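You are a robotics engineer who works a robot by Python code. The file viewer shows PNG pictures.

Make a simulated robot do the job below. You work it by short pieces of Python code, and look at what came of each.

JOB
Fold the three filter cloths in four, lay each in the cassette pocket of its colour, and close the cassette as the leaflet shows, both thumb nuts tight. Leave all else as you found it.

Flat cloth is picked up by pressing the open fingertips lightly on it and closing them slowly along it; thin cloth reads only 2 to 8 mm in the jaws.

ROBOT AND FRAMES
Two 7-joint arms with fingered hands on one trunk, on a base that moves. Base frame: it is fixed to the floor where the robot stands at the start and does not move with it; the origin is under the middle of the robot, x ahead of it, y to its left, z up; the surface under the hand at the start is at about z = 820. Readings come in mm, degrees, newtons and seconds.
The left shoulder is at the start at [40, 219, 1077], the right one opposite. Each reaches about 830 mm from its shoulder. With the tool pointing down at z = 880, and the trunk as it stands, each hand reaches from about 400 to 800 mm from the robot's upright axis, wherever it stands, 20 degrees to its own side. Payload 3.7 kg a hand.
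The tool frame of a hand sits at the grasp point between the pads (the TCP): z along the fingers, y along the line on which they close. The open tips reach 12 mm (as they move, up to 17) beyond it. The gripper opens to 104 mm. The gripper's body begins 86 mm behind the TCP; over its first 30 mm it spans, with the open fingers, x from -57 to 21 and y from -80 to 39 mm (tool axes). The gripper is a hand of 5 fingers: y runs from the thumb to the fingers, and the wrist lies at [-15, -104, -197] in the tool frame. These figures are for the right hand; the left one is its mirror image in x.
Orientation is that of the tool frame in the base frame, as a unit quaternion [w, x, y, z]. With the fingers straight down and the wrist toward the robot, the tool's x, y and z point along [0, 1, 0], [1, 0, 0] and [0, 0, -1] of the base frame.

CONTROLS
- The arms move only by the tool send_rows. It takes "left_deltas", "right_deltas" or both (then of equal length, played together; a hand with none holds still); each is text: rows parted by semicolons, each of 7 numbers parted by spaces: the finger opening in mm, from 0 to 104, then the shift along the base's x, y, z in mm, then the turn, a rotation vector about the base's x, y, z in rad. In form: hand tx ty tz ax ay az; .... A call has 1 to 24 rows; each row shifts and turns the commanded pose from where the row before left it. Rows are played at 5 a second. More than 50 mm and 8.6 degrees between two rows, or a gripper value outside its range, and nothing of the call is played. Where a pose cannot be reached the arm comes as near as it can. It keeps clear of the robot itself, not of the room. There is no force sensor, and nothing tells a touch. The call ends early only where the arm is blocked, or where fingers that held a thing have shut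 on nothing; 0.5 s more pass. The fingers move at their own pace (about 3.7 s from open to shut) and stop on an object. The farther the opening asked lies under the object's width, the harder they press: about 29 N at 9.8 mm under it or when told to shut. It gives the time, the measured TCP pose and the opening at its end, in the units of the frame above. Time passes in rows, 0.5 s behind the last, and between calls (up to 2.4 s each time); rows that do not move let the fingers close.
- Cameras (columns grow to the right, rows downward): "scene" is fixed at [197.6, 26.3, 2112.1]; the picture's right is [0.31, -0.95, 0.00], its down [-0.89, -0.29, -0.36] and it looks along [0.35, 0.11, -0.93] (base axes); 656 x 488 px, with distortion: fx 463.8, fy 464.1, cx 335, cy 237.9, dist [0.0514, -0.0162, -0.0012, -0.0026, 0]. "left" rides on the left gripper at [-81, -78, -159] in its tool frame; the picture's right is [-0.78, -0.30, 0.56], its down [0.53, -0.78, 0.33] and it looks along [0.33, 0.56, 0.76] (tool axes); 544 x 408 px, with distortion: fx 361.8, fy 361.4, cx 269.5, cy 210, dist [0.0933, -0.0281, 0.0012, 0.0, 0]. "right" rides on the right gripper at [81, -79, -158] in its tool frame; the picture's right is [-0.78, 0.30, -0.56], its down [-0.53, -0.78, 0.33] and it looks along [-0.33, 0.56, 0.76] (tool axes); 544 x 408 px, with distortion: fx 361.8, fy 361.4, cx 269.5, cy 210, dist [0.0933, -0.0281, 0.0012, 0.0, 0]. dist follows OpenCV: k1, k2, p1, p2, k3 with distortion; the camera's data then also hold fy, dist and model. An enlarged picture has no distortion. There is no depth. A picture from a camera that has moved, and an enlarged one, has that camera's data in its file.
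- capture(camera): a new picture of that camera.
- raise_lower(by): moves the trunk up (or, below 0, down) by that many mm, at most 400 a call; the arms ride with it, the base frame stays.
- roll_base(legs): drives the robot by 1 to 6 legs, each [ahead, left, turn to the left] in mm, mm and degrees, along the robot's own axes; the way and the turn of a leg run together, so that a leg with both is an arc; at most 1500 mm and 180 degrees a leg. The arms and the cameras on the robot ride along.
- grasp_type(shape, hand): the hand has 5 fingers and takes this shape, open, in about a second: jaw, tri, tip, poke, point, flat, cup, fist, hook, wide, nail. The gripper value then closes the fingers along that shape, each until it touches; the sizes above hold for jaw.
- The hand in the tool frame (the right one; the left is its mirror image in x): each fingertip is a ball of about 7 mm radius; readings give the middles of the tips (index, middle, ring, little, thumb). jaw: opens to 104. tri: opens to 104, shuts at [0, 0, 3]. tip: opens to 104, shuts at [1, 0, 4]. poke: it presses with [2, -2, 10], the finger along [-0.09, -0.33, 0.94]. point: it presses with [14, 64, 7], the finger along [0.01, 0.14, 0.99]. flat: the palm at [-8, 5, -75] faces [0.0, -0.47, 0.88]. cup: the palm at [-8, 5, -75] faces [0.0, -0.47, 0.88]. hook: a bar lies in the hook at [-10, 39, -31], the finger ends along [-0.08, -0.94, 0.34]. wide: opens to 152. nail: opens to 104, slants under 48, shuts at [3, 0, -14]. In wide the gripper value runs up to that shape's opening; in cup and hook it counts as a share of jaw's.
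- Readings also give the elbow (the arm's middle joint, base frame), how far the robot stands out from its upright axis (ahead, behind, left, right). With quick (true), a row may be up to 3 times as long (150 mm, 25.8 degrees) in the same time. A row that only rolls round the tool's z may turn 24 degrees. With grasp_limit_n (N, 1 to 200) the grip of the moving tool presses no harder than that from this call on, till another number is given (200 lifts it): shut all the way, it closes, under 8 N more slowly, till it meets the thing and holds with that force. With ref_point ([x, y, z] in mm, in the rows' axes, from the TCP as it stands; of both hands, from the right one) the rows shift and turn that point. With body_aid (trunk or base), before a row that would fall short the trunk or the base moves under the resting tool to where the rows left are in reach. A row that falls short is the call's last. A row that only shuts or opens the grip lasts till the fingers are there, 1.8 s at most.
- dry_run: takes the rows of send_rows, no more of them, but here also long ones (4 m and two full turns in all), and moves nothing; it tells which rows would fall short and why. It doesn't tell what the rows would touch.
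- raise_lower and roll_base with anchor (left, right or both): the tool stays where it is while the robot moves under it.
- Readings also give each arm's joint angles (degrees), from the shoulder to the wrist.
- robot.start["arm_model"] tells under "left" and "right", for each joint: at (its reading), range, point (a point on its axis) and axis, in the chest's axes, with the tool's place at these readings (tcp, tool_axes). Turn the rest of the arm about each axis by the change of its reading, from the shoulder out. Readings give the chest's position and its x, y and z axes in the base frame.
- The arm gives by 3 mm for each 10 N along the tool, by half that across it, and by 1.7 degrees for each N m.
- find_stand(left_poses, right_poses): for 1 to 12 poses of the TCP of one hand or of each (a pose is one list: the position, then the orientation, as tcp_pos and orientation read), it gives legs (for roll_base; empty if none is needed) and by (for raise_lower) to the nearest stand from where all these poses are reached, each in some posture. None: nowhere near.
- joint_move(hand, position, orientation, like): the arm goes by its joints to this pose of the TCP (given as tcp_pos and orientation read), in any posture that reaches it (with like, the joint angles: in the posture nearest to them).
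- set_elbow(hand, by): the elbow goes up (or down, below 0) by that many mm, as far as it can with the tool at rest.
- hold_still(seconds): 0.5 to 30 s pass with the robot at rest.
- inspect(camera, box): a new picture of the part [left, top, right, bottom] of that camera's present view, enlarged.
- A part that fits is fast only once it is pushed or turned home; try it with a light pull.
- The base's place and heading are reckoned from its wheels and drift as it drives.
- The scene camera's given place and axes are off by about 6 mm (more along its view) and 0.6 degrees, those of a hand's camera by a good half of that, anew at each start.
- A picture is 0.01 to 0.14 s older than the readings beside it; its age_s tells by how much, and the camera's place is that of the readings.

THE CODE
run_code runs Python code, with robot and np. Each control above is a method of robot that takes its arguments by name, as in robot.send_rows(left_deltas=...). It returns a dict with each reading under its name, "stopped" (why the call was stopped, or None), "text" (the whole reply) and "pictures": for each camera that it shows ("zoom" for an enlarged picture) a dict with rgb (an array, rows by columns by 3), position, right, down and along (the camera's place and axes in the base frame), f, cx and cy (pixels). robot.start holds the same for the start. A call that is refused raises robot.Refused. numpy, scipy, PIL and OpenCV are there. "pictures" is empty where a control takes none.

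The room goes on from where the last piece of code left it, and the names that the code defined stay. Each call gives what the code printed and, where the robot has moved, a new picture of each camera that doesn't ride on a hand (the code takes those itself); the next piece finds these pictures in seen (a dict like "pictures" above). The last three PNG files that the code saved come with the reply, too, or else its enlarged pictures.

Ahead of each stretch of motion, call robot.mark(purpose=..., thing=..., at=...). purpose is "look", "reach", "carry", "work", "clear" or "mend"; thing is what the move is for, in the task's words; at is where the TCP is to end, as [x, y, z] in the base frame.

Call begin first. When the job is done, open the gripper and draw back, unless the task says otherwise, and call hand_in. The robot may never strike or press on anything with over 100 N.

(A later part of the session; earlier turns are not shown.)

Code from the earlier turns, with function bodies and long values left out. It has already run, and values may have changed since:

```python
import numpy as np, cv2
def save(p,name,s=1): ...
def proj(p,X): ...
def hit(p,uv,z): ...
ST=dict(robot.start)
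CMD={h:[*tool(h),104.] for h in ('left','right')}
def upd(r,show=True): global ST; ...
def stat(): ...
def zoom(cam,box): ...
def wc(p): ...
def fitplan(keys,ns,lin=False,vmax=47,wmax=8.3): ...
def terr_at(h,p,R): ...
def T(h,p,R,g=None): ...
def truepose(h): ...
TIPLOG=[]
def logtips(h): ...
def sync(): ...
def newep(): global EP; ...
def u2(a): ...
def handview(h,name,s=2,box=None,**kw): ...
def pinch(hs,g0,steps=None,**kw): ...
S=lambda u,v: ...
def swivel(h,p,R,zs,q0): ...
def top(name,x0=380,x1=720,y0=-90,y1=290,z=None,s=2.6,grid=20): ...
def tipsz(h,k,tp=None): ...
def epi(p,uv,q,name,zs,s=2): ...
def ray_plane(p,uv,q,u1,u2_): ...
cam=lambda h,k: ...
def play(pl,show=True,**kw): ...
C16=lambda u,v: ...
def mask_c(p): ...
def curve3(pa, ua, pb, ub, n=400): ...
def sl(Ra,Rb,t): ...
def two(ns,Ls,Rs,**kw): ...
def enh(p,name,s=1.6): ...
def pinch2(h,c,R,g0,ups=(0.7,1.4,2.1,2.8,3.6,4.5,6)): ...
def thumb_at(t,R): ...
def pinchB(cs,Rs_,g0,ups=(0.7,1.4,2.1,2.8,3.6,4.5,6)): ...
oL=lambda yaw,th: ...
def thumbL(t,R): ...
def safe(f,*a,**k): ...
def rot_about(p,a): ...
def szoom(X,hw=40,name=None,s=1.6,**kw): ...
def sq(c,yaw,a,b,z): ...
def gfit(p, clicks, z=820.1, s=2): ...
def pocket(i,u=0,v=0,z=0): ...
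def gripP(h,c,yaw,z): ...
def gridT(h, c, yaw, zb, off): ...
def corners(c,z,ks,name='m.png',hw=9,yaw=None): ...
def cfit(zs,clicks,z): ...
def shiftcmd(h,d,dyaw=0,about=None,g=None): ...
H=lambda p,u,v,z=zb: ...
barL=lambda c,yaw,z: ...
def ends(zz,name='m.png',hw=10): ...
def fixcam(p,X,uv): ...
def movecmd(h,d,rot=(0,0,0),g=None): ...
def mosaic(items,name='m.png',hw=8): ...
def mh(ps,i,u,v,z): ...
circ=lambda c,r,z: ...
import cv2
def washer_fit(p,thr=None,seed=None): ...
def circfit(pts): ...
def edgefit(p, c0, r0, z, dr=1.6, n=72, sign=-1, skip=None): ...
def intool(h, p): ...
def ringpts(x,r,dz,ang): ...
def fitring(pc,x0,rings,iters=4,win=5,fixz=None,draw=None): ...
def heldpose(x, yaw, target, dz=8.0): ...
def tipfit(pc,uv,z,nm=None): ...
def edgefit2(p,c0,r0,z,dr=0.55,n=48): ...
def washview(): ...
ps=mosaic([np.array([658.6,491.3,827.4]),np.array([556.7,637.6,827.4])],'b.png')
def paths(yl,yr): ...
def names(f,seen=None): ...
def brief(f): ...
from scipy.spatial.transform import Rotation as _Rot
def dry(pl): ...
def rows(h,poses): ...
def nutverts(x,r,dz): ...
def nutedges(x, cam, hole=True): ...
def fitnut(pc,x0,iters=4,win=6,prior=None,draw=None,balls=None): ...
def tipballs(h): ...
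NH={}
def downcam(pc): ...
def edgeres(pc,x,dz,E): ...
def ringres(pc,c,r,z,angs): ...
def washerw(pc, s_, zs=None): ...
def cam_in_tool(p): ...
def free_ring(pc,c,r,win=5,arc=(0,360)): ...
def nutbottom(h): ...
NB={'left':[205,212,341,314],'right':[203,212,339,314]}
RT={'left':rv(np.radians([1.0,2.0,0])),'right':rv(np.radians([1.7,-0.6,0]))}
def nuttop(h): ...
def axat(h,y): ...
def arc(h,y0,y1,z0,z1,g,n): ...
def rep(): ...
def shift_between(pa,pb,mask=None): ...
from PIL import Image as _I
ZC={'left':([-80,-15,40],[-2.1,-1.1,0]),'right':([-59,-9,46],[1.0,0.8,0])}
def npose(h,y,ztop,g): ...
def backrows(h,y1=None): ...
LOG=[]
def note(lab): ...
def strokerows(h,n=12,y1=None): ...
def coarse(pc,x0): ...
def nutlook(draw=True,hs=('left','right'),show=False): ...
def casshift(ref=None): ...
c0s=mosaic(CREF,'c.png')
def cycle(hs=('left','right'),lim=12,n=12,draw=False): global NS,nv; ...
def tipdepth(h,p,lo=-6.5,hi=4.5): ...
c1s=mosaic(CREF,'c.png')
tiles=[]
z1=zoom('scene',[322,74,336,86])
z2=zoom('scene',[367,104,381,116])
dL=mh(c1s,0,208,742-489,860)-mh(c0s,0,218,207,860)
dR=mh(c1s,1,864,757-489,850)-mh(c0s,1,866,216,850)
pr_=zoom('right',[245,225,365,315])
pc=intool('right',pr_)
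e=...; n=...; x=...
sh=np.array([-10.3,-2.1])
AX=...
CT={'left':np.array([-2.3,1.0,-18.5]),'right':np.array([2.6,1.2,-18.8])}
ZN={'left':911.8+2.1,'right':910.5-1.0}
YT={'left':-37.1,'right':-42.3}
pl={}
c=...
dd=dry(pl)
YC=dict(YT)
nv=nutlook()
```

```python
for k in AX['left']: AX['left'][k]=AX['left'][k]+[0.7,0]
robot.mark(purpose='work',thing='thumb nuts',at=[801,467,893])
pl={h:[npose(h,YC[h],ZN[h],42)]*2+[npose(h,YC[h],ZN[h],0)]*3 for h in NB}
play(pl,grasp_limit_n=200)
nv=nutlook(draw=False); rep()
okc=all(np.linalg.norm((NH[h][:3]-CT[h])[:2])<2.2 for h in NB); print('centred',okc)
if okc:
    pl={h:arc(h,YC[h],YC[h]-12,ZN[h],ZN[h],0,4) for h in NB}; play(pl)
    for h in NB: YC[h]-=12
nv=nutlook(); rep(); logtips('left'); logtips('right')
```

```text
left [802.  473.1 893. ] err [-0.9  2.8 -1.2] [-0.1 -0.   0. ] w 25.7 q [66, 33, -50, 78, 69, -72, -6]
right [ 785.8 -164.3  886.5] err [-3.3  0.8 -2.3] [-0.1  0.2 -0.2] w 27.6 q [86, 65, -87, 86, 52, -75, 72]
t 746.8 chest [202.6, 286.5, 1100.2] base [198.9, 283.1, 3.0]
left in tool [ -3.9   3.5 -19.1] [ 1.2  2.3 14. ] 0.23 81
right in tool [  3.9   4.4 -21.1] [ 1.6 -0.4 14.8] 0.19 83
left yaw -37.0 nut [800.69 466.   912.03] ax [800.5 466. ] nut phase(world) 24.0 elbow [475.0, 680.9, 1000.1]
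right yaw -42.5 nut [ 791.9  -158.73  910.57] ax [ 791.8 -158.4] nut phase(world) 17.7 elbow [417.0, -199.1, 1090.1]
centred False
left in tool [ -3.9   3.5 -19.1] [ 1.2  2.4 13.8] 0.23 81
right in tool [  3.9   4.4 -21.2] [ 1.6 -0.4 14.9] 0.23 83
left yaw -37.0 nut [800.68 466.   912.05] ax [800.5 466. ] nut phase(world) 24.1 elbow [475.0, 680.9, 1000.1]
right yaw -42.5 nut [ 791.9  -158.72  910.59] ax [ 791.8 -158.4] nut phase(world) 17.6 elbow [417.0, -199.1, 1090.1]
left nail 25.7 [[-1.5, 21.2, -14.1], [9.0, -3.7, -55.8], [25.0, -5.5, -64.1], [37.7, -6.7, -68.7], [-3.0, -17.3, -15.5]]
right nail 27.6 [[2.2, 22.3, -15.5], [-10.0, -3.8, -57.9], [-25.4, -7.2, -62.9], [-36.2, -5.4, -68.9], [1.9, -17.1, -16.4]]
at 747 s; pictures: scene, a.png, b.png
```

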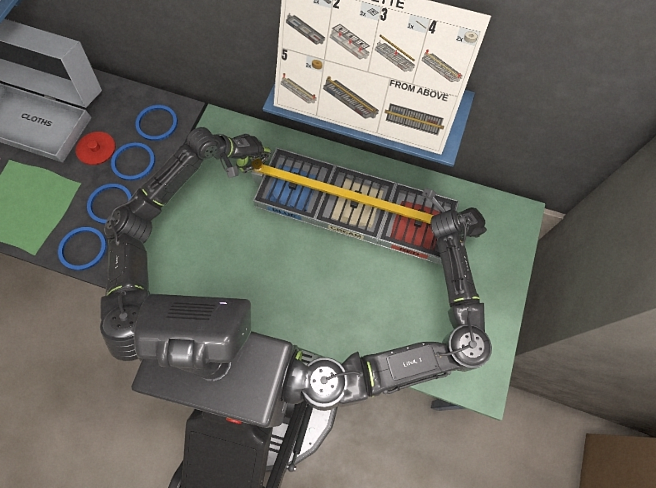

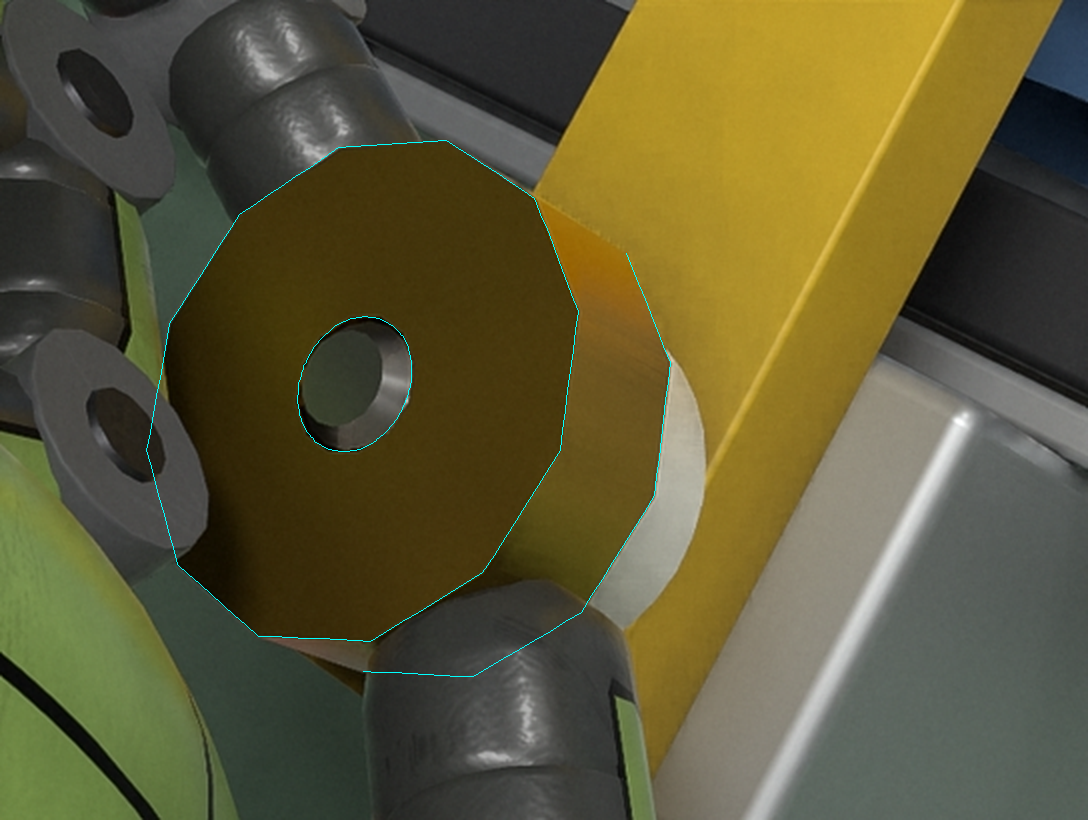

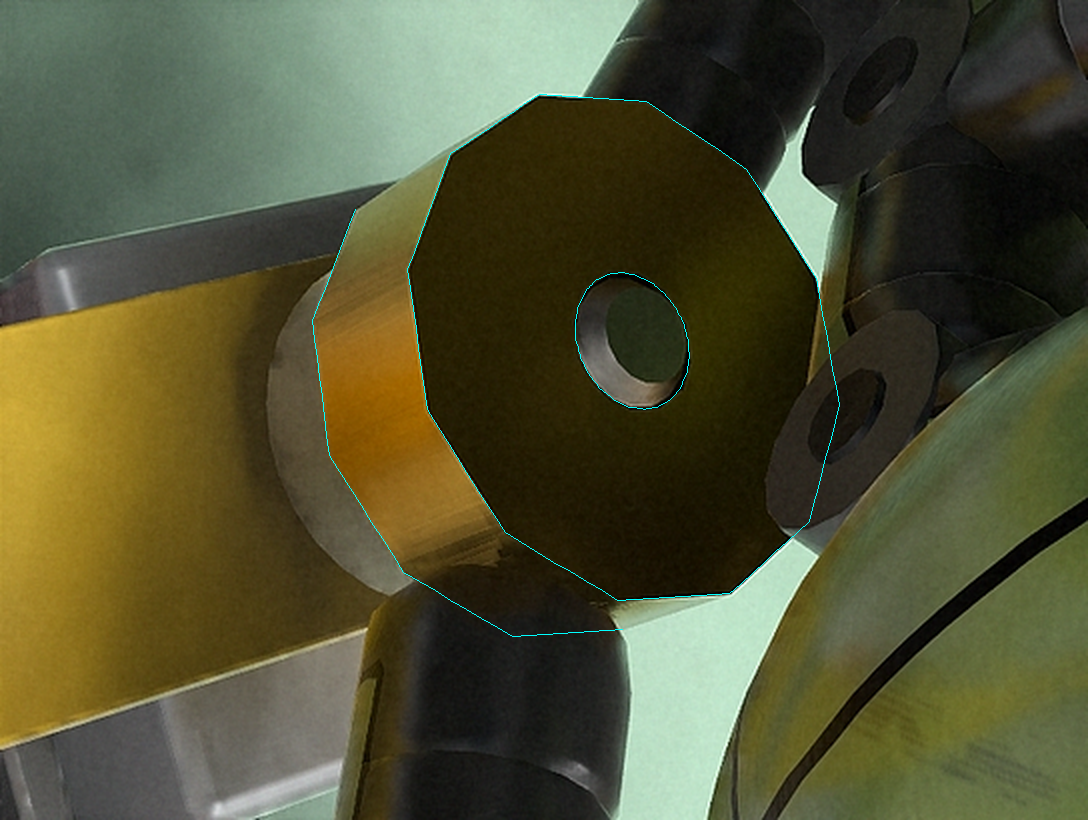

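```python
pl={h:arc(h,YC[h],YC[h]-12,ZN[h],ZN[h],0,4) for h in NB}; play(pl)
for h in NB: YC[h]-=12
nv=nutlook(); rep(); logtips('left'); logtips('right')
```

```text
left [803.1 473.3 892.6] err [ 0.4  3.7 -1.4] [-0.1  0.4  0.7] w 25.7 q [67, 30, -49, 71, 77, -74, -22]
right [ 784.8 -164.   886.9] err [-3.8  0.7 -2.2] [ 0.2 -0.   0. ] w 26.0 q [85, 62, -87, 84, 50, -83, 83]
t 747.9 chest [202.7, 286.9, 1100.1] base [198.9, 283.1, 3.0]
left in tool [ -5.2   3.4 -19.2] [1.  2.6 3.7] 0.04 84
right in tool [  5.1   4.1 -20.8] [ 1.5 -0.7  2.8] 0.07 91
left yaw -48.4 nut [800.03 465.49 911.89] ax [800.  465.5] nut phase(world) 22.9 elbow [484.0, 671.0, 1005.1]
right yaw -54.3 nut [ 791.54 -158.73  910.44] ax [ 791.5 -158.5] nut phase(world) 17.9 elbow [431.9, -190.0, 1089.1]
left nail 25.7 [[-1.5, 21.2, -14.1], [8.7, -2.7, -59.0], [25.7, -4.9, -65.9], [37.4, -6.2, -70.7], [-6.3, -17.4, -15.4]]
right nail 26.0 [[2.7, 20.8, -15.0], [-8.7, -2.2, -59.1], [-24.8, -5.5, -65.0], [-37.5, -5.1, -70.1], [-0.1, -15.5, -16.1]]
at 748 s; pictures: scene, a.png, b.png
```

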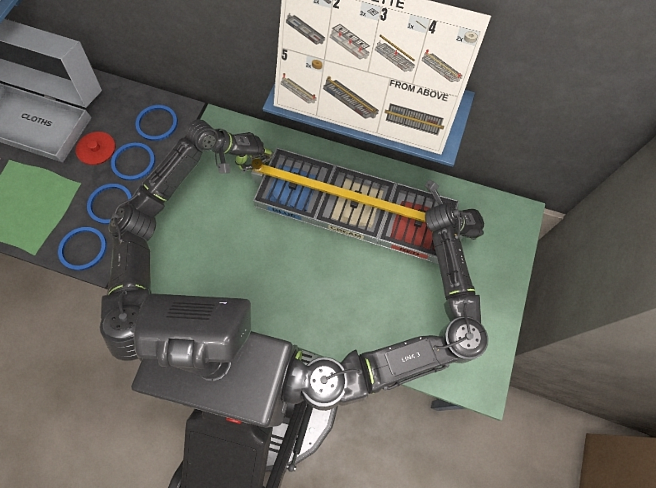

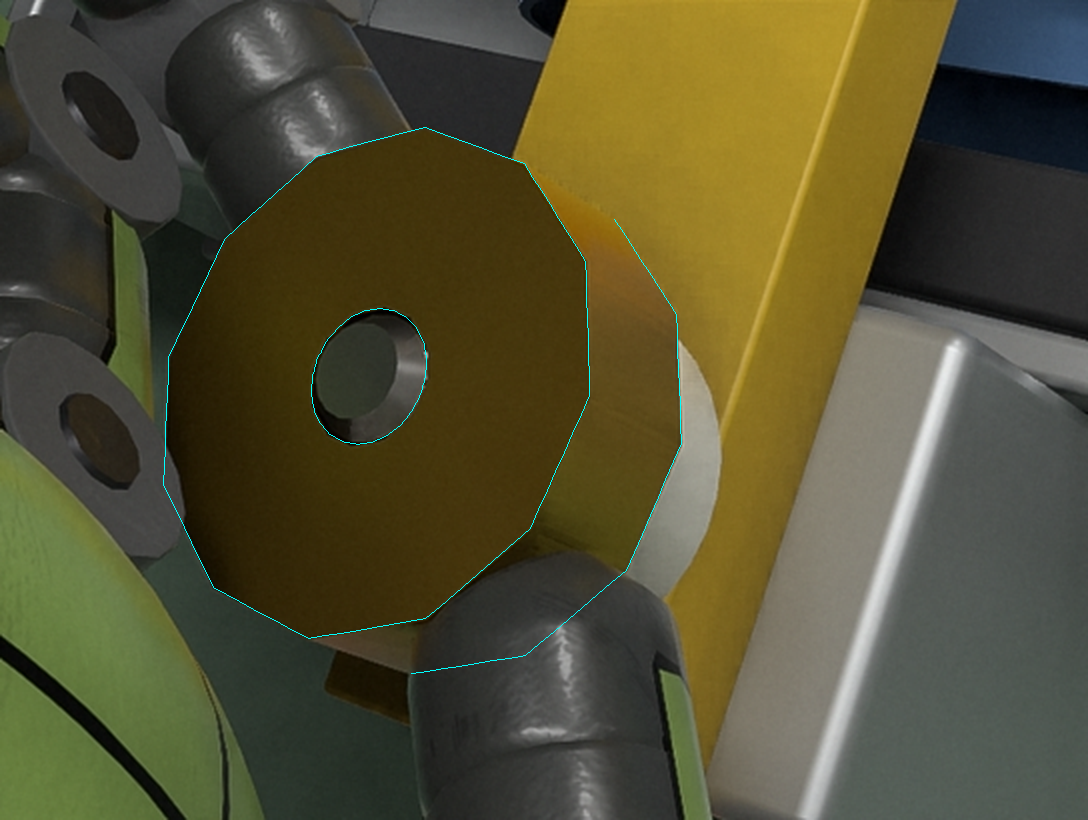

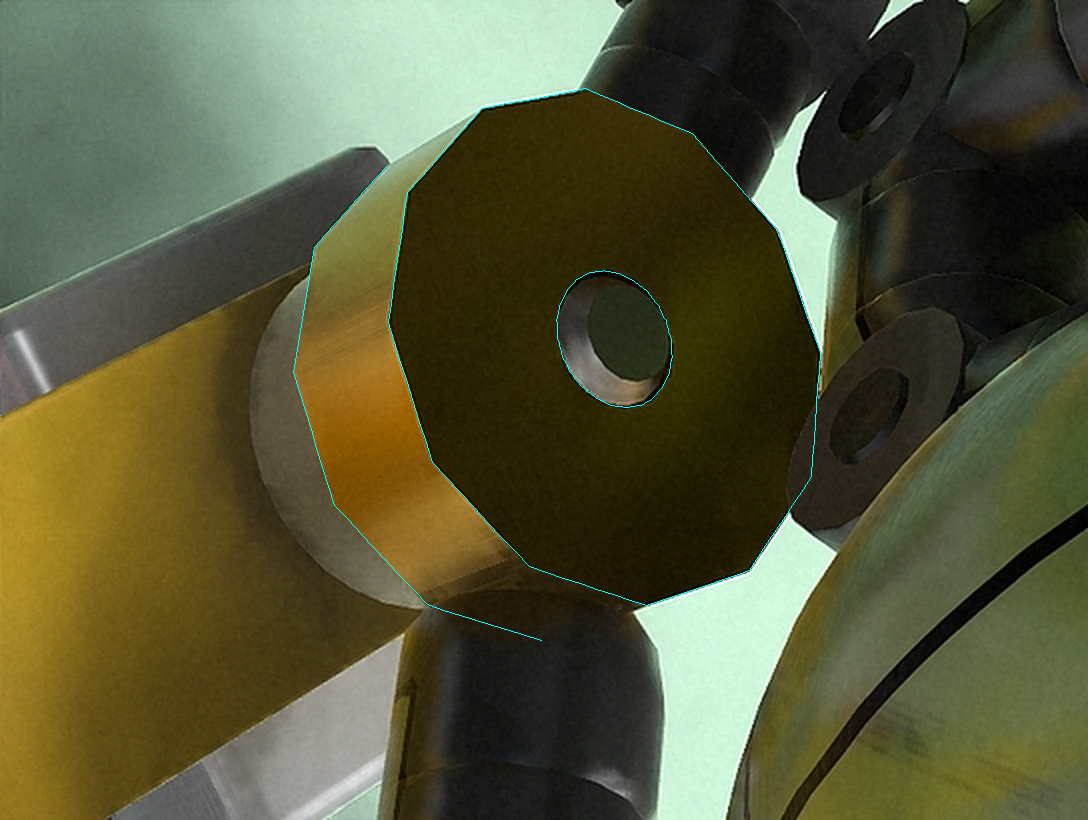

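```python
print([t for t in TIPLOG if 'tri' in str(t)][-6:] if isinstance(TIPLOG,list) else type(TIPLOG))
CMD['left'][0]=CMD['left'][0]+[-1.3,2.3,-0.9]; CMD['right'][0]=CMD['right'][0]+[-2.4,2.1,-1.0]
YT={'left':-7.1,'right':-12.1}; pl={}
for h in NB:
    c=CMD[h]; y0=YC[h]
    pl[h]=[(c[0],c[1],42)]+[npose(h,y0+(YT[h]-y0)*t,ZN[h]+dz,g) for t,dz,g in((0.05,5,46),(0.2,14,52),(0.4,23,58),(0.6,29,64),(0.8,32,70),(1.0,33,76))]
print(dry(pl))
robot.mark(purpose='reach',thing='thumb nuts',at=[801,467,912])
play(pl); YC=dict(YT)
for h in('left','right'):
    r=robot.grasp_type(shape='tri',hand=h); upd(r,False); CMD[h][2]=ST[h+'_grip_width']
stat(); logtips('left'); logtips('right')
pL=zoom('left',[190,190,360,330]); pR=zoom('right',[184,190,354,330]); save(pL,'a.png',2); save(pR,'b.png',2)
```

```text
[('right', 'tri', 20.8, array([[  9.7,  16.2,   4.7],
       [ -8.2,  17.3,   2.7],
       [-25. ,  -4. , -65.1],
       [-36.6,  -6.2, -70. ],
       [  0.7, -17.5,   2.4]])), ('left', 'tri', 96.7, array([[ -8.4,  55.8,   3.7],
       [  9.1,  57.7,   4. ],
       [ 25.2,  -7. , -52.1],
       [ 36.7,  -9.3, -55.9],
       [ -0.3, -57.7,   2.3]])), ('left', 'tri', 19.2, array([[ -8.4,  16.3,   3.6],
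       [  7.9,  13.7,   3.1],
       [ 24.5,  -6.3, -65.3],
       [ 36.5,  -6.7, -69.5],
       [ -0.6, -15.2,   2.3]])), ('right', 'tri', 18.3, array([[  8.9,  16. ,   3.5],
       [ -8.9,  16.6,   3. ],
       [-25.4,  -5.3, -63.1],
       [-36.5,  -5.8, -69.5],
       [  0.1, -14.1,   2.8]])), ('left', 'tri', 13.6, array([[ -8.1,  12.9,   2.9],
       [  9. ,  13.3,   4.3],
       [ 25.6,  -6.7, -55.6],
       [ 36.7,  -7.3, -62.2],
       [  0.5, -13.6,   2.9]])), ('right', 'tri', 12.1, array([[  8.3,  12.6,   5. ],
       [ -9.2,  13. ,   3.9],
       [-25. ,  -7.5, -55.9],
       [-37. ,  -8.7, -61.6],
       [ -0.1, -12.2,   2.1]]))]
every row is in reach
left [803.3 471.1 927.4] err [ 0.5 -0.2 -0.5] [-0.1  0.   0.1] w 75.6 q [70, 32, -54, 88, 50, -80, 34]
right [ 791.3 -165.9  921.2] err [ 0.4 -0.2 -0. ] [ 0.1 -0.   0.1] w 76.0 q [88, 70, -85, 83, 70, -60, 32]
t 750.4 chest [201.8, 286.6, 1099.8] base [198.9, 283.1, 3.0]
left [803.3 470.9 927.4] err [ 0.5 -0.4 -0.5] [-0.1  0.  -0.1] w 94.5 q [70, 32, -54, 87, 50, -80, 34]
right [ 791.4 -165.6  921.6] err [0.5 0.1 0.4] [ 0.2  0.  -0. ] w 96.7 q [88, 70, -85, 83, 70, -60, 32]
t 752.2 chest [201.9, 286.9, 1099.8] base [198.9, 283.1, 3.0]
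left tri 94.5 [[-9.1, 58.0, 1.5], [8.7, 58.2, 4.0], [24.8, -6.8, -56.5], [37.1, -8.0, -62.0], [-0.4, -58.7, 0.9]]
right tri 96.7 [[9.3, 59.3, 3.3], [-9.3, 55.5, 3.7], [-24.5, -7.4, -55.9], [-36.9, -7.9, -61.5], [0.0, -60.5, 1.6]]
at 752 s; pictures: scene, a.png, b.png
```

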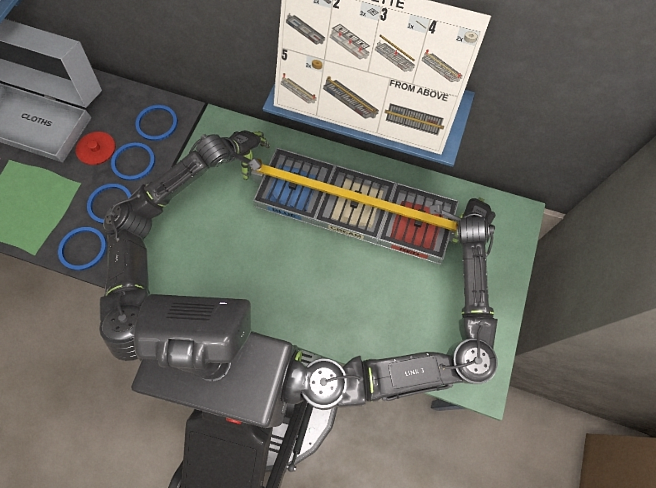

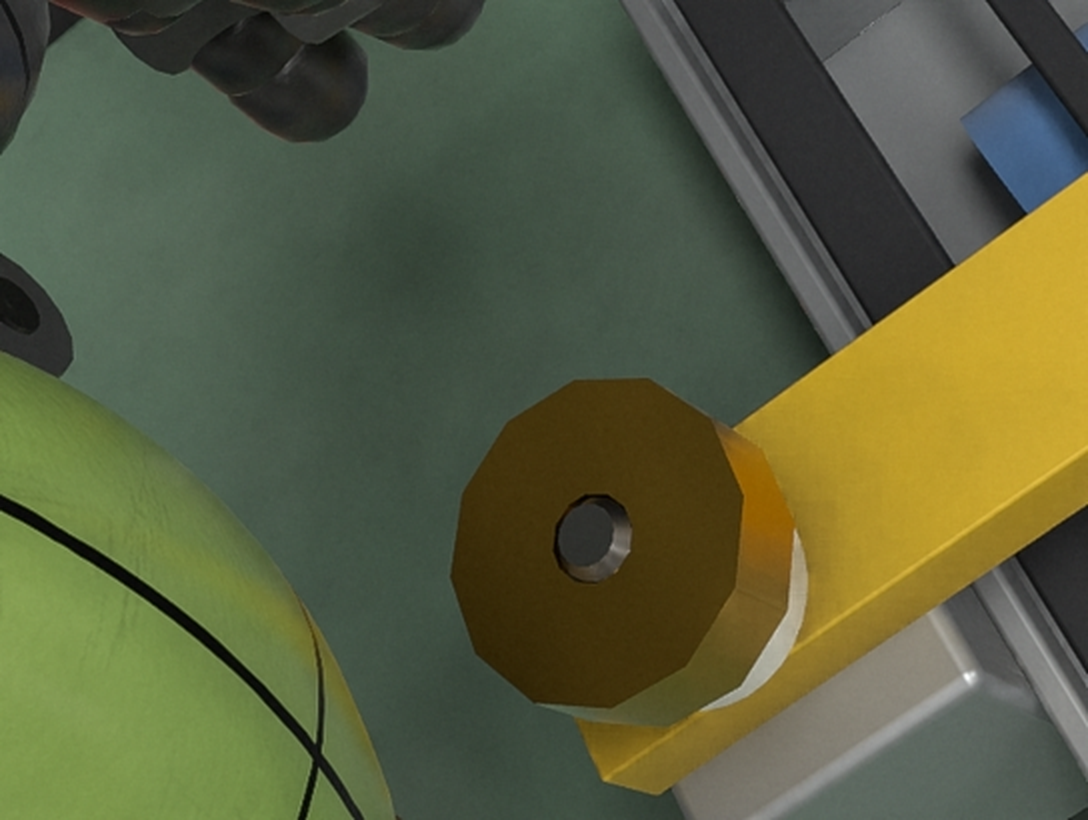

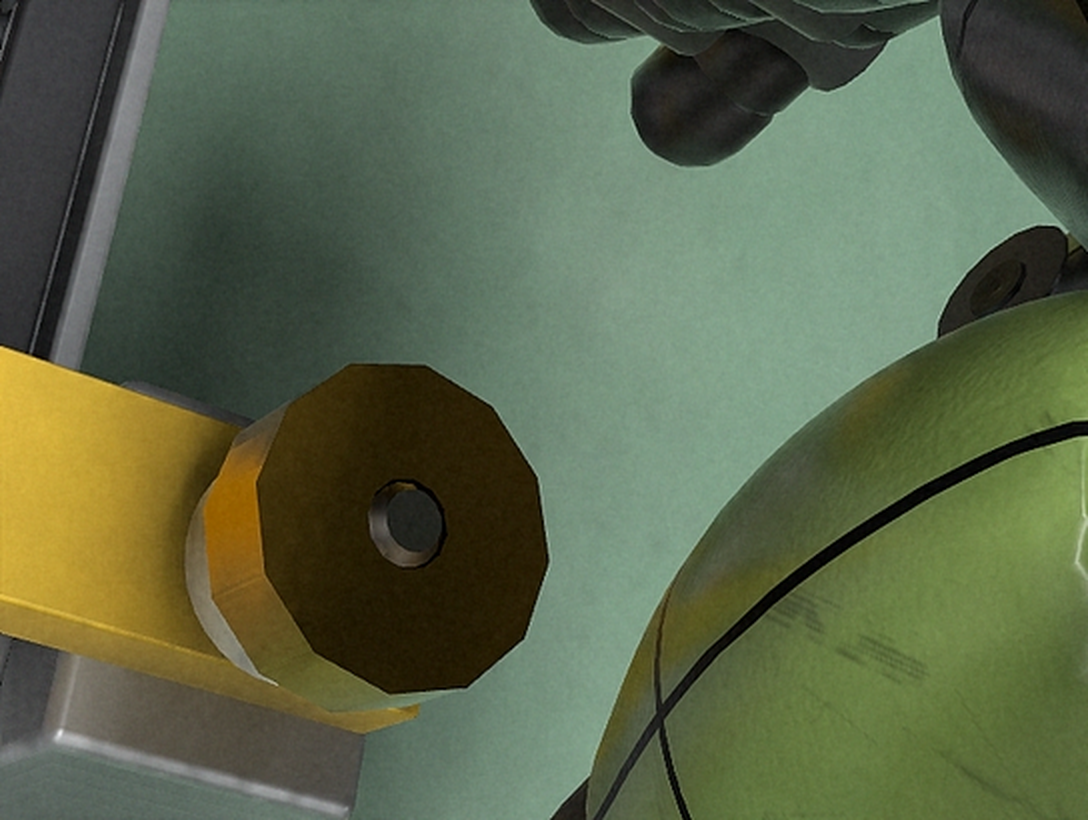

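```python
for h,p,uv in(('left',pL,(593/2,538/2)),('right',pR,(407/2,524/2))):
    pc=intool(h,p); x=coarse(pc,np.r_[hit(pc,uv,14.5),_Rot.from_matrix(RT[h]).as_rotvec()[:2],0]); x,e,n=fitnut(pc,x,iters=5,win=5); NH[h]=x
    w=nuttop(h); dax=w[:2]-axat(h,YC[h]); print(h,x[:3].round(1),np.degrees(x[3:]).round(1),round(e,2),'world',w.round(1),'d',dax.round(1),'z exp',ZN[h]+np.interp(YC[h],*ZC[h]))
    for k in AX[h]: AX[h][k]=AX[h][k]+0.7*dax
rep()
CT={'left':np.array([0.,0.8,-3.5]),'right':np.array([0.,0.8,-3.5])}
NB={'left':[190,205,350,325],'right':[194,205,354,325]}
pl={h:[npose(h,YC[h],ZN[h]+dz,g) for dz,g in((17,80),(15,70),(13,60),(10,52),(7,46),(4,44),(1.5,44),(0,44),(0,44))] for h in NB}
print(dry(pl)); play(pl)
nv=nutlook(); rep(); logtips('left'); logtips('right')
```

```text
left [-0.1 -0.4 14.6] [ 1.   2.8 13.5] 0.03 world [801.1 467.7 912.4] d [-0.1  0.6] z exp 912.958
right [ 1.6 -0.2 14.8] [ 1.7 -0.9 15.6] 0.03 world [ 792.7 -158.6  910.2] d [ 0.1 -0.3] z exp 910.3124
left yaw -7.2 nut [801.14 467.67 912.38] ax [801.2 467.5] nut phase(world) 24.3 elbow [483.0, 679.3, 1016.0]
right yaw -12.1 nut [ 792.65 -158.6   910.21] ax [ 792.6 -158.5] nut phase(world) 17.3 elbow [392.0, -213.8, 1099.0]
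every row is in reach
left [802.9 469.5 909.6] err [ 0.4 -0.5 -0.4] [-0.2 -0.  -0.1] w 44.0 q [68, 32, -55, 88, 49, -78, 35]
right [ 791.8 -163.2  903.3] err [ 0.4  0.3 -0.3] [0.2 0.  0. ] w 43.4 q [86, 70, -85, 83, 69, -58, 34]
t 756.3 chest [201.9, 286.9, 1099.8] base [198.9, 283.1, 3.0]
left in tool [ 0.5  0.1 -3.2] [ 1.   2.9 13.5] 0.22 128
right in tool [-0.8  0.3 -3.7] [ 1.7 -0.9 15.5] 0.02 127
left yaw -7.2 nut [801.01 467.46 912.42] ax [801.2 467.5] nut phase(world) 24.3 elbow [479.9, 679.0, 1008.0]
right yaw -12.0 nut [ 792.57 -158.77  910.32] ax [ 792.6 -158.5] nut phase(world) 17.5 elbow [391.9, -213.2, 1093.8]
left tri 44.0 [[-9.0, 28.2, 4.0], [9.5, 28.1, 3.2], [24.2, -7.7, -55.1], [35.8, -8.5, -60.3], [1.1, -30.3, 2.7]]
right tri 43.4 [[7.2, 28.5, 3.9], [-8.1, 28.8, 5.4], [-24.7, -6.7, -55.3], [-36.9, -7.9, -61.5], [0.4, -29.3, 3.2]]
at 756 s; pictures: scene, a.png, b.png
```

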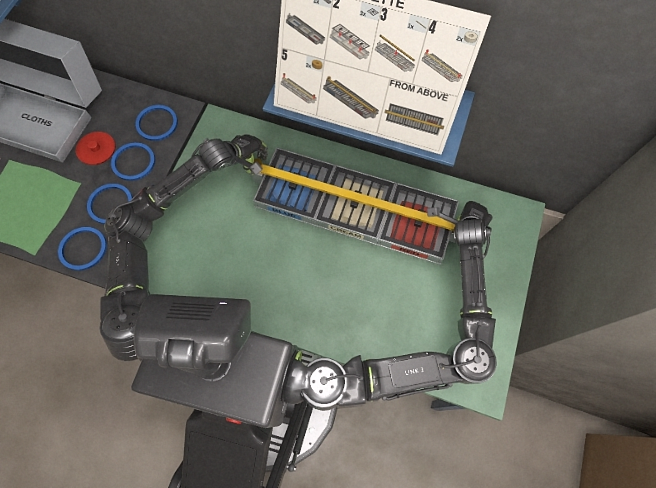

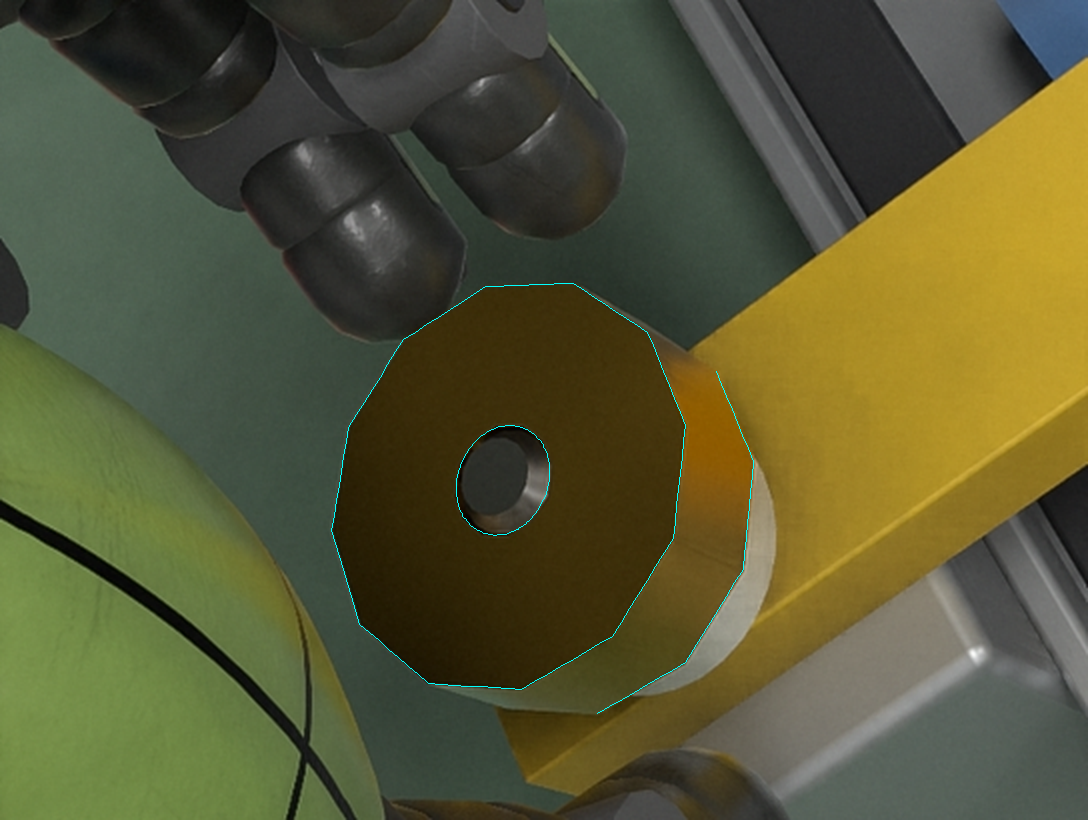

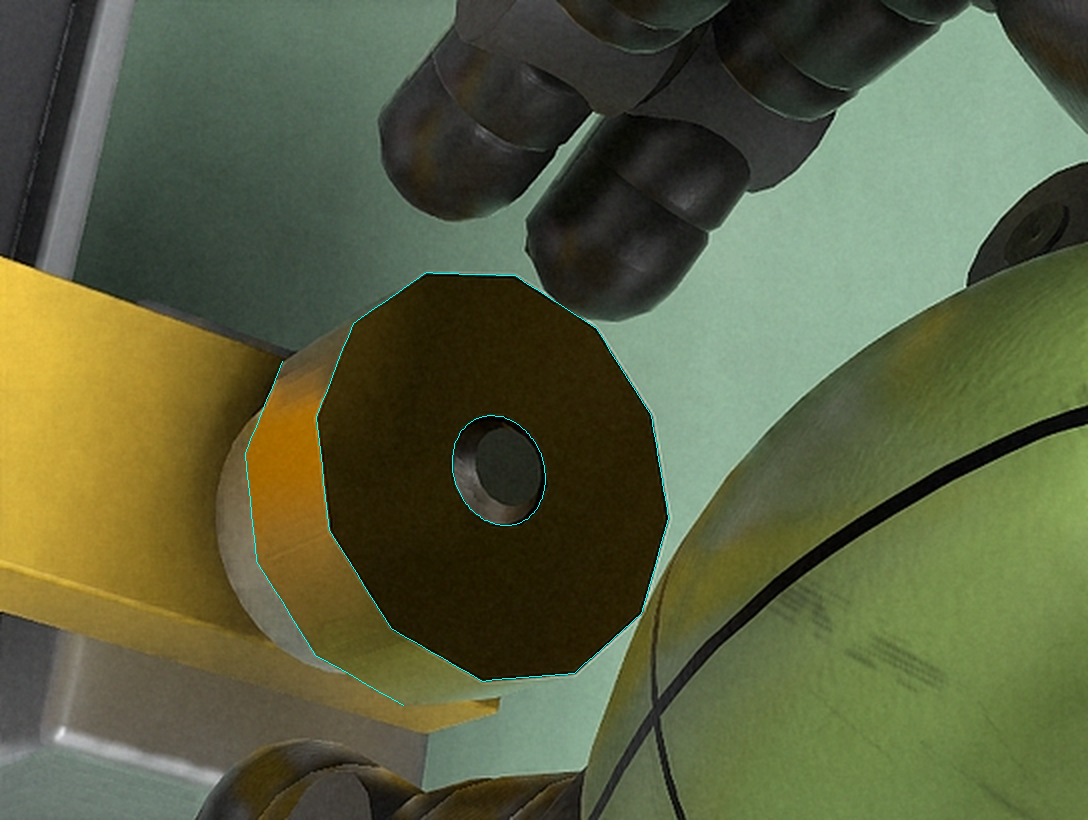

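```python
robot.mark(purpose='work',thing='thumb nuts',at=[801,467,909])
pl={h:[(CMD[h][0],CMD[h][1],0)]*3 for h in NB}
play(pl,grasp_limit_n=200)
nv=nutlook(draw=False); rep(); logtips('left'); logtips('right')
if all(np.linalg.norm((NH[h][:3]-CT[h])[:2])<3 for h in NB):
    pl={h:arc(h,YC[h],YC[h]-15,ZN[h],ZN[h],0,5) for h in NB}; play(pl)
    for h in NB: YC[h]-=15
nv=nutlook(); rep(); logtips('left'); logtips('right')
```

```text
left [801.9 470.6 909.7] err [-0.6  0.6 -0.3] [-0.2  0.1 -0.3] w 21.1 q [68, 32, -55, 88, 49, -78, 34]
right [ 792.1 -162.3  903.2] err [ 0.7  1.2 -0.4] [0.3 0.1 0.2] w 18.6 q [86, 70, -85, 83, 69, -58, 34]
t 758.6 chest [202.0, 287.4, 1100.0] base [198.9, 283.1, 3.0]
left in tool [-0.4  1.4 -3. ] [ 0.9  3.  13.2] 0.22 93
right in tool [-1.9  0.5 -3.4] [ 1.7 -1.1 14.8] 0.29 79
left yaw -7.3 nut [801.23 467.53 912.34] ax [801.2 467.5] nut phase(world) 24.5 elbow [478.9, 679.1, 1006.9]
right yaw -11.9 nut [ 792.84 -158.96  909.93] ax [ 792.6 -158.5] nut phase(world) 18.3 elbow [392.9, -212.9, 1094.1]
left tri 21.1 [[-8.6, 17.1, 3.9], [8.6, 17.1, 3.1], [24.5, -6.0, -63.5], [36.1, -6.7, -69.1], [1.0, -19.5, 2.5]]
right tri 18.6 [[8.0, 15.9, 3.9], [-8.4, 17.0, 4.5], [-25.0, -5.2, -64.5], [-36.6, -7.6, -68.6], [0.1, -19.5, 3.3]]
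left [803.2 471.9 909.1] err [ 0.9  2.2 -0.5] [-0.   0.2  0.6] w 20.5 q [68, 33, -53, 84, 59, -74, 16]
right [ 791.  -163.9  903.6] err [-0.1 -0.5 -0.3] [0.  0.2 0.2] w 16.1 q [86, 68, -85, 85, 59, -66, 54]
t 760.1 chest [202.5, 287.9, 1099.9] base [198.9, 283.1, 3.0]
left in tool [-2.5  0.7 -3.1] [ 1.1  2.8 30. ] 0.17 91
right in tool [-0.2  0.7 -3.5] [ 1.6 -0.7  0.5] 0.2 91
left yaw -21.5 nut [800.95 466.85 912.01] ax [801. 467.] nut phase(world) 23.5 elbow [477.0, 684.0, 1009.3]
right yaw -26.9 nut [ 792.13 -159.07  910.2 ] ax [ 792.3 -158.6] nut phase(world) 17.6 elbow [402.2, -208.0, 1093.9]
left tri 20.5 [[-9.5, 17.8, 3.9], [10.8, 14.1, 1.8], [25.3, -4.3, -65.9], [37.2, -4.7, -71.1], [-3.5, -20.0, 2.5]]
right tri 16.1 [[10.7, 15.0, 3.9], [-8.2, 15.7, 3.8], [-25.3, -4.2, -65.5], [-37.2, -6.1, -69.7], [-1.7, -20.0, 2.4]]
at 760 s; pictures: scene, a.png, b.png
```

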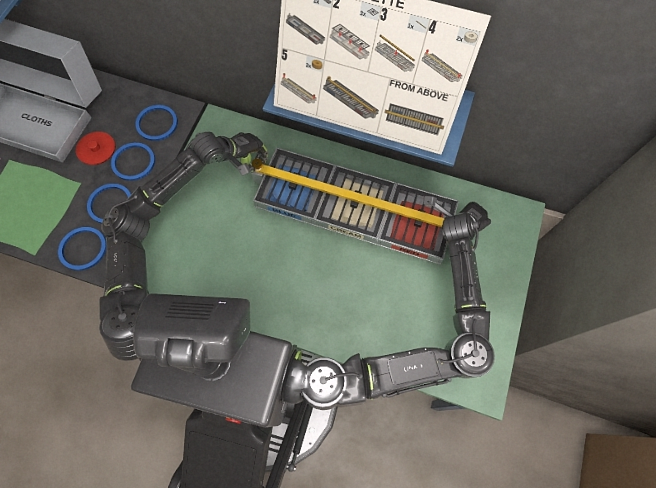

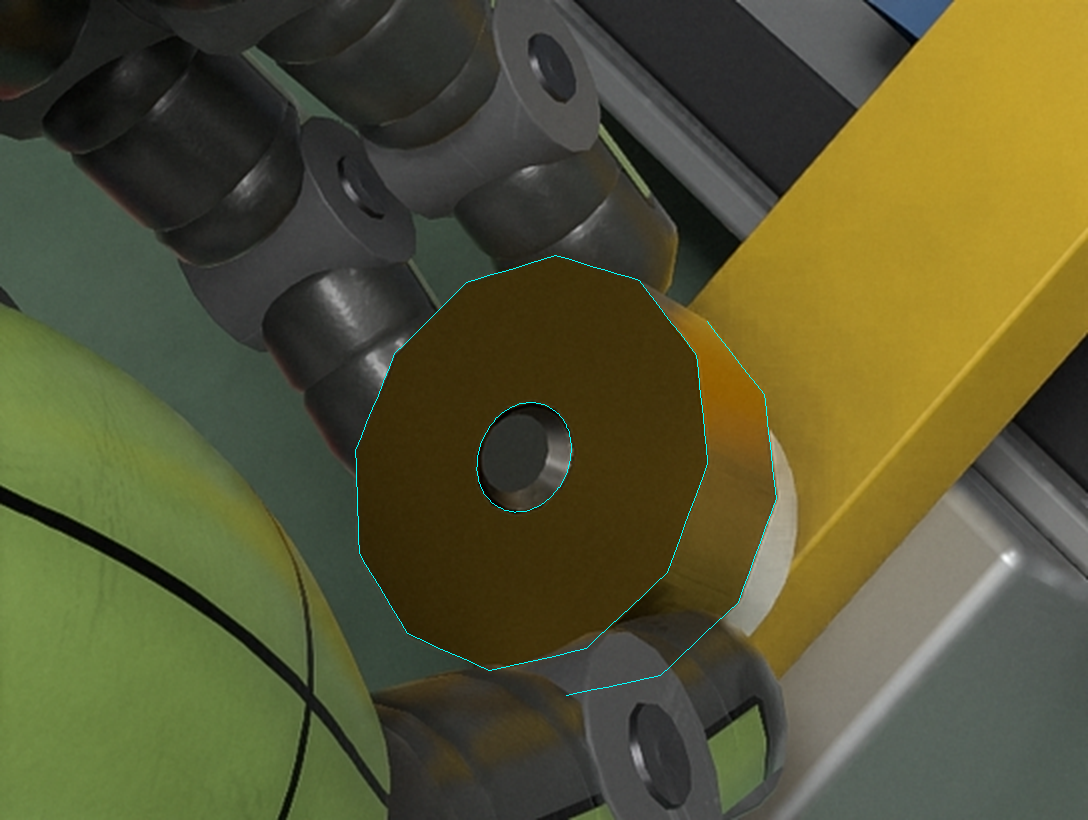

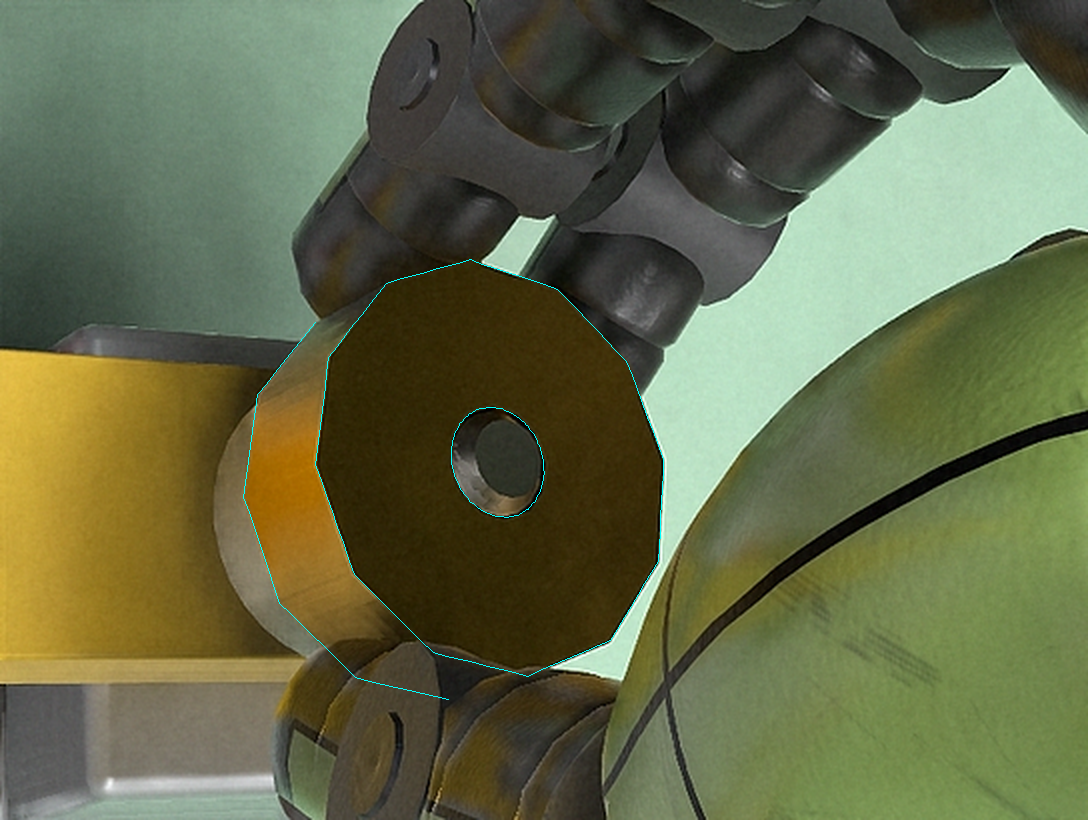

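```python
pl={h:arc(h,YC[h],YC[h]-20,ZN[h],ZN[h],0,6) for h in NB}; play(pl)
for h in NB: YC[h]-=20
nv=nutlook(); rep(); logtips('left'); logtips('right'); print({h:tipdepth(h,nv[h],-2.5,0) for h in NB})
```

```text
left [804.7 473.  908.6] err [ 3.2  3.9 -0.6] [-0.1  0.1  0.9] w 20.1 q [69, 32, -51, 75, 73, -73, -11]
right [ 790.7 -164.9  903.9] err [-0.1 -1.5 -0.3] [-0.3 -0.1  0.3] w 16.4 q [89, 64, -88, 85, 52, -79, 75]
t 761.7 chest [203.6, 287.9, 1099.6] base [198.9, 283.1, 3.0]
left in tool [-5.2  1.2 -3.3] [ 1.1  2.3 17.9] 0.21 88
right in tool [ 0.6 -0.1 -3.8] [ 2.  -0.4 11.1] 0.18 89
left yaw -41.2 nut [800.37 465.86 911.85] ax [800.2 466.2] nut phase(world) 15.9 elbow [482.0, 678.9, 1012.0]
right yaw -46.8 nut [ 791.65 -158.93  910.43] ax [ 791.8 -158.7] nut phase(world) 17.1 elbow [425.0, -194.0, 1097.1]
left tri 20.1 [[-8.1, 18.3, 3.8], [8.8, 12.9, 1.9], [25.3, -4.3, -65.9], [37.2, -4.7, -71.1], [-2.9, -19.2, 2.9]]
right tri 16.4 [[8.6, 14.7, 4.2], [-6.3, 15.6, 4.0], [-25.3, -4.2, -65.5], [-37.2, -6.1, -69.7], [-5.6, -18.9, 1.9]]
{'left': (-1.35, 26.2), 'right': (-1.35, 34.8)}
at 762 s; pictures: scene, a.png, b.png
```

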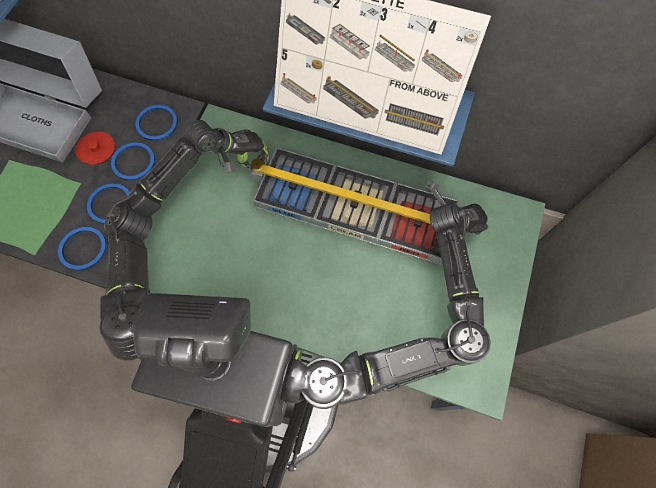

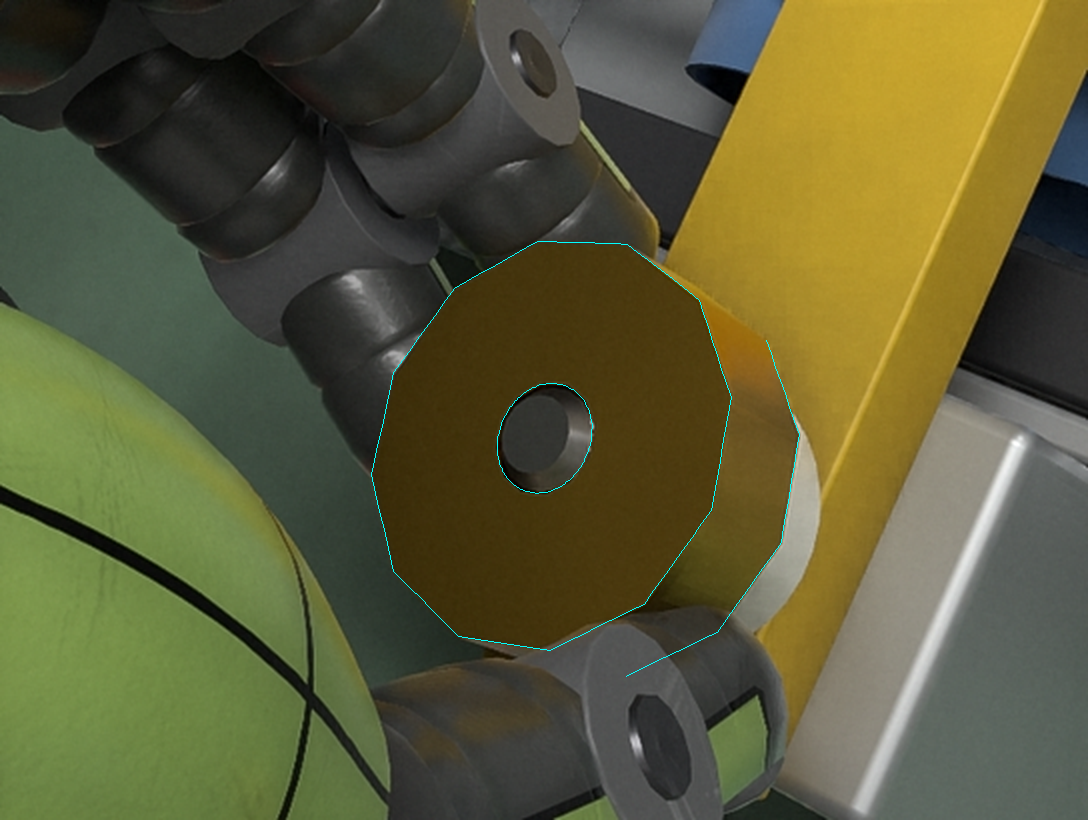

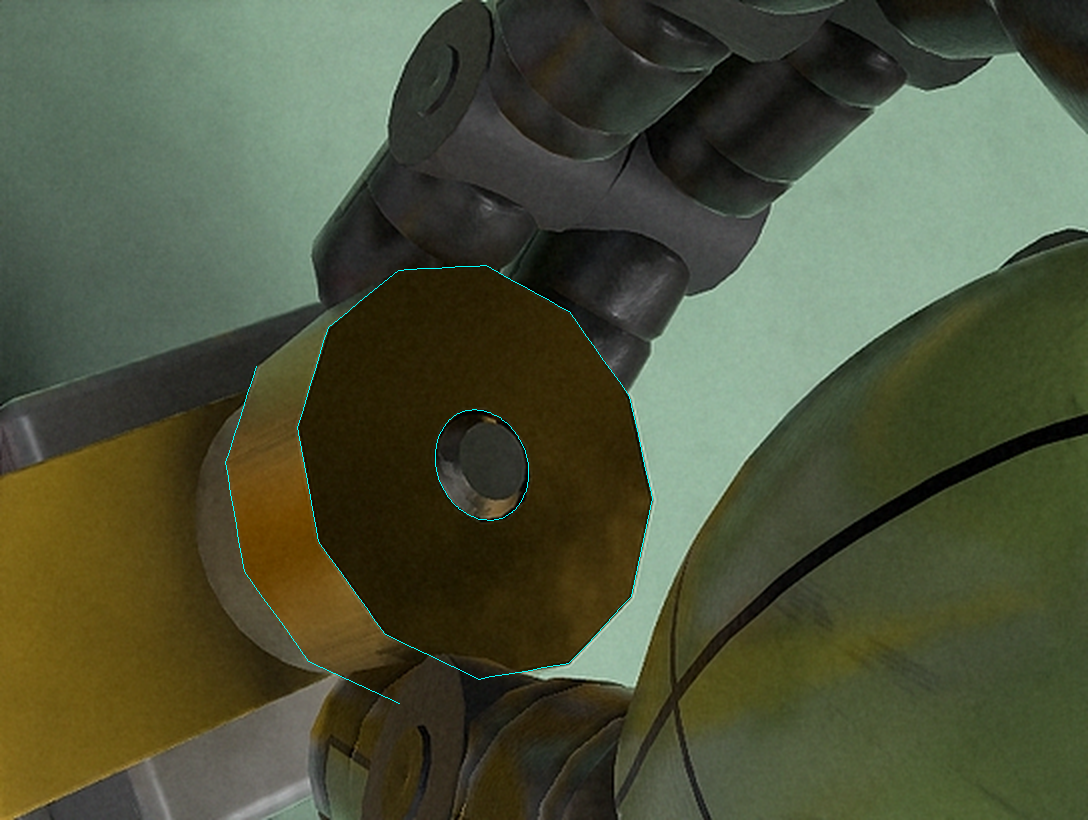

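```python
robot.mark(purpose='work',thing='right thumb nut',at=[789,-161,906])
h='right'; ks=[]
for t in np.arange(1,7)/6:
    CT[h]=np.array([2.5*t,0.5,-3.5]); ks.append(npose(h,YC[h]-19*t,ZN[h],0))
print(dry({h:ks})); play({h:ks}); YC[h]-=19
nv=nutlook(); rep(); logtips('left'); logtips('right')
```

```text
every row is in reach
left [804.  473.  908.8] err [ 2.5  3.9 -0.4] [-0.1 -0.1  0.8] w 20.1 q [69, 32, -51, 75, 73, -73, -11]
right [ 783.8 -167.2  903.7] err [-4.5 -2.4 -0.9] [-0.5  0.5 -0.6] w 12.4 q [88, 57, -88, 79, 50, -92, 91]
t 763.5 chest [201.2, 287.7, 1099.7] base [198.8, 283.1, 3.0]
left in tool [-4.8  1.6 -3.3] [ 1.1  2.3 20.3] 0.2 90
right in tool [ 8.1  0.1 -4.2] [ 1.9  0.2 20.1] 0.14 95
left yaw -41.2 nut [800.23 465.87 912.1 ] ax [800.2 466.2] nut phase(world) 13.4 elbow [482.0, 678.0, 1012.0]
right yaw -66.7 nut [ 791.92 -158.66  910.2 ] ax [ 791.3 -158.7] nut phase(world) 18.2 elbow [453.0, -175.0, 1094.8]
left tri 20.1 [[-7.9, 19.3, 4.4], [8.7, 13.7, 2.4], [25.3, -4.3, -65.9], [37.2, -4.7, -71.1], [-0.2, -19.6, 1.8]]
right tri 12.4 [[10.5, 16.7, 4.3], [-10.1, 0.5, -3.0], [-25.3, -4.2, -65.5], [-37.2, -6.1, -69.7], [-8.9, -12.1, 0.3]]
at 763 s; pictures: scene, a.png, b.png
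```

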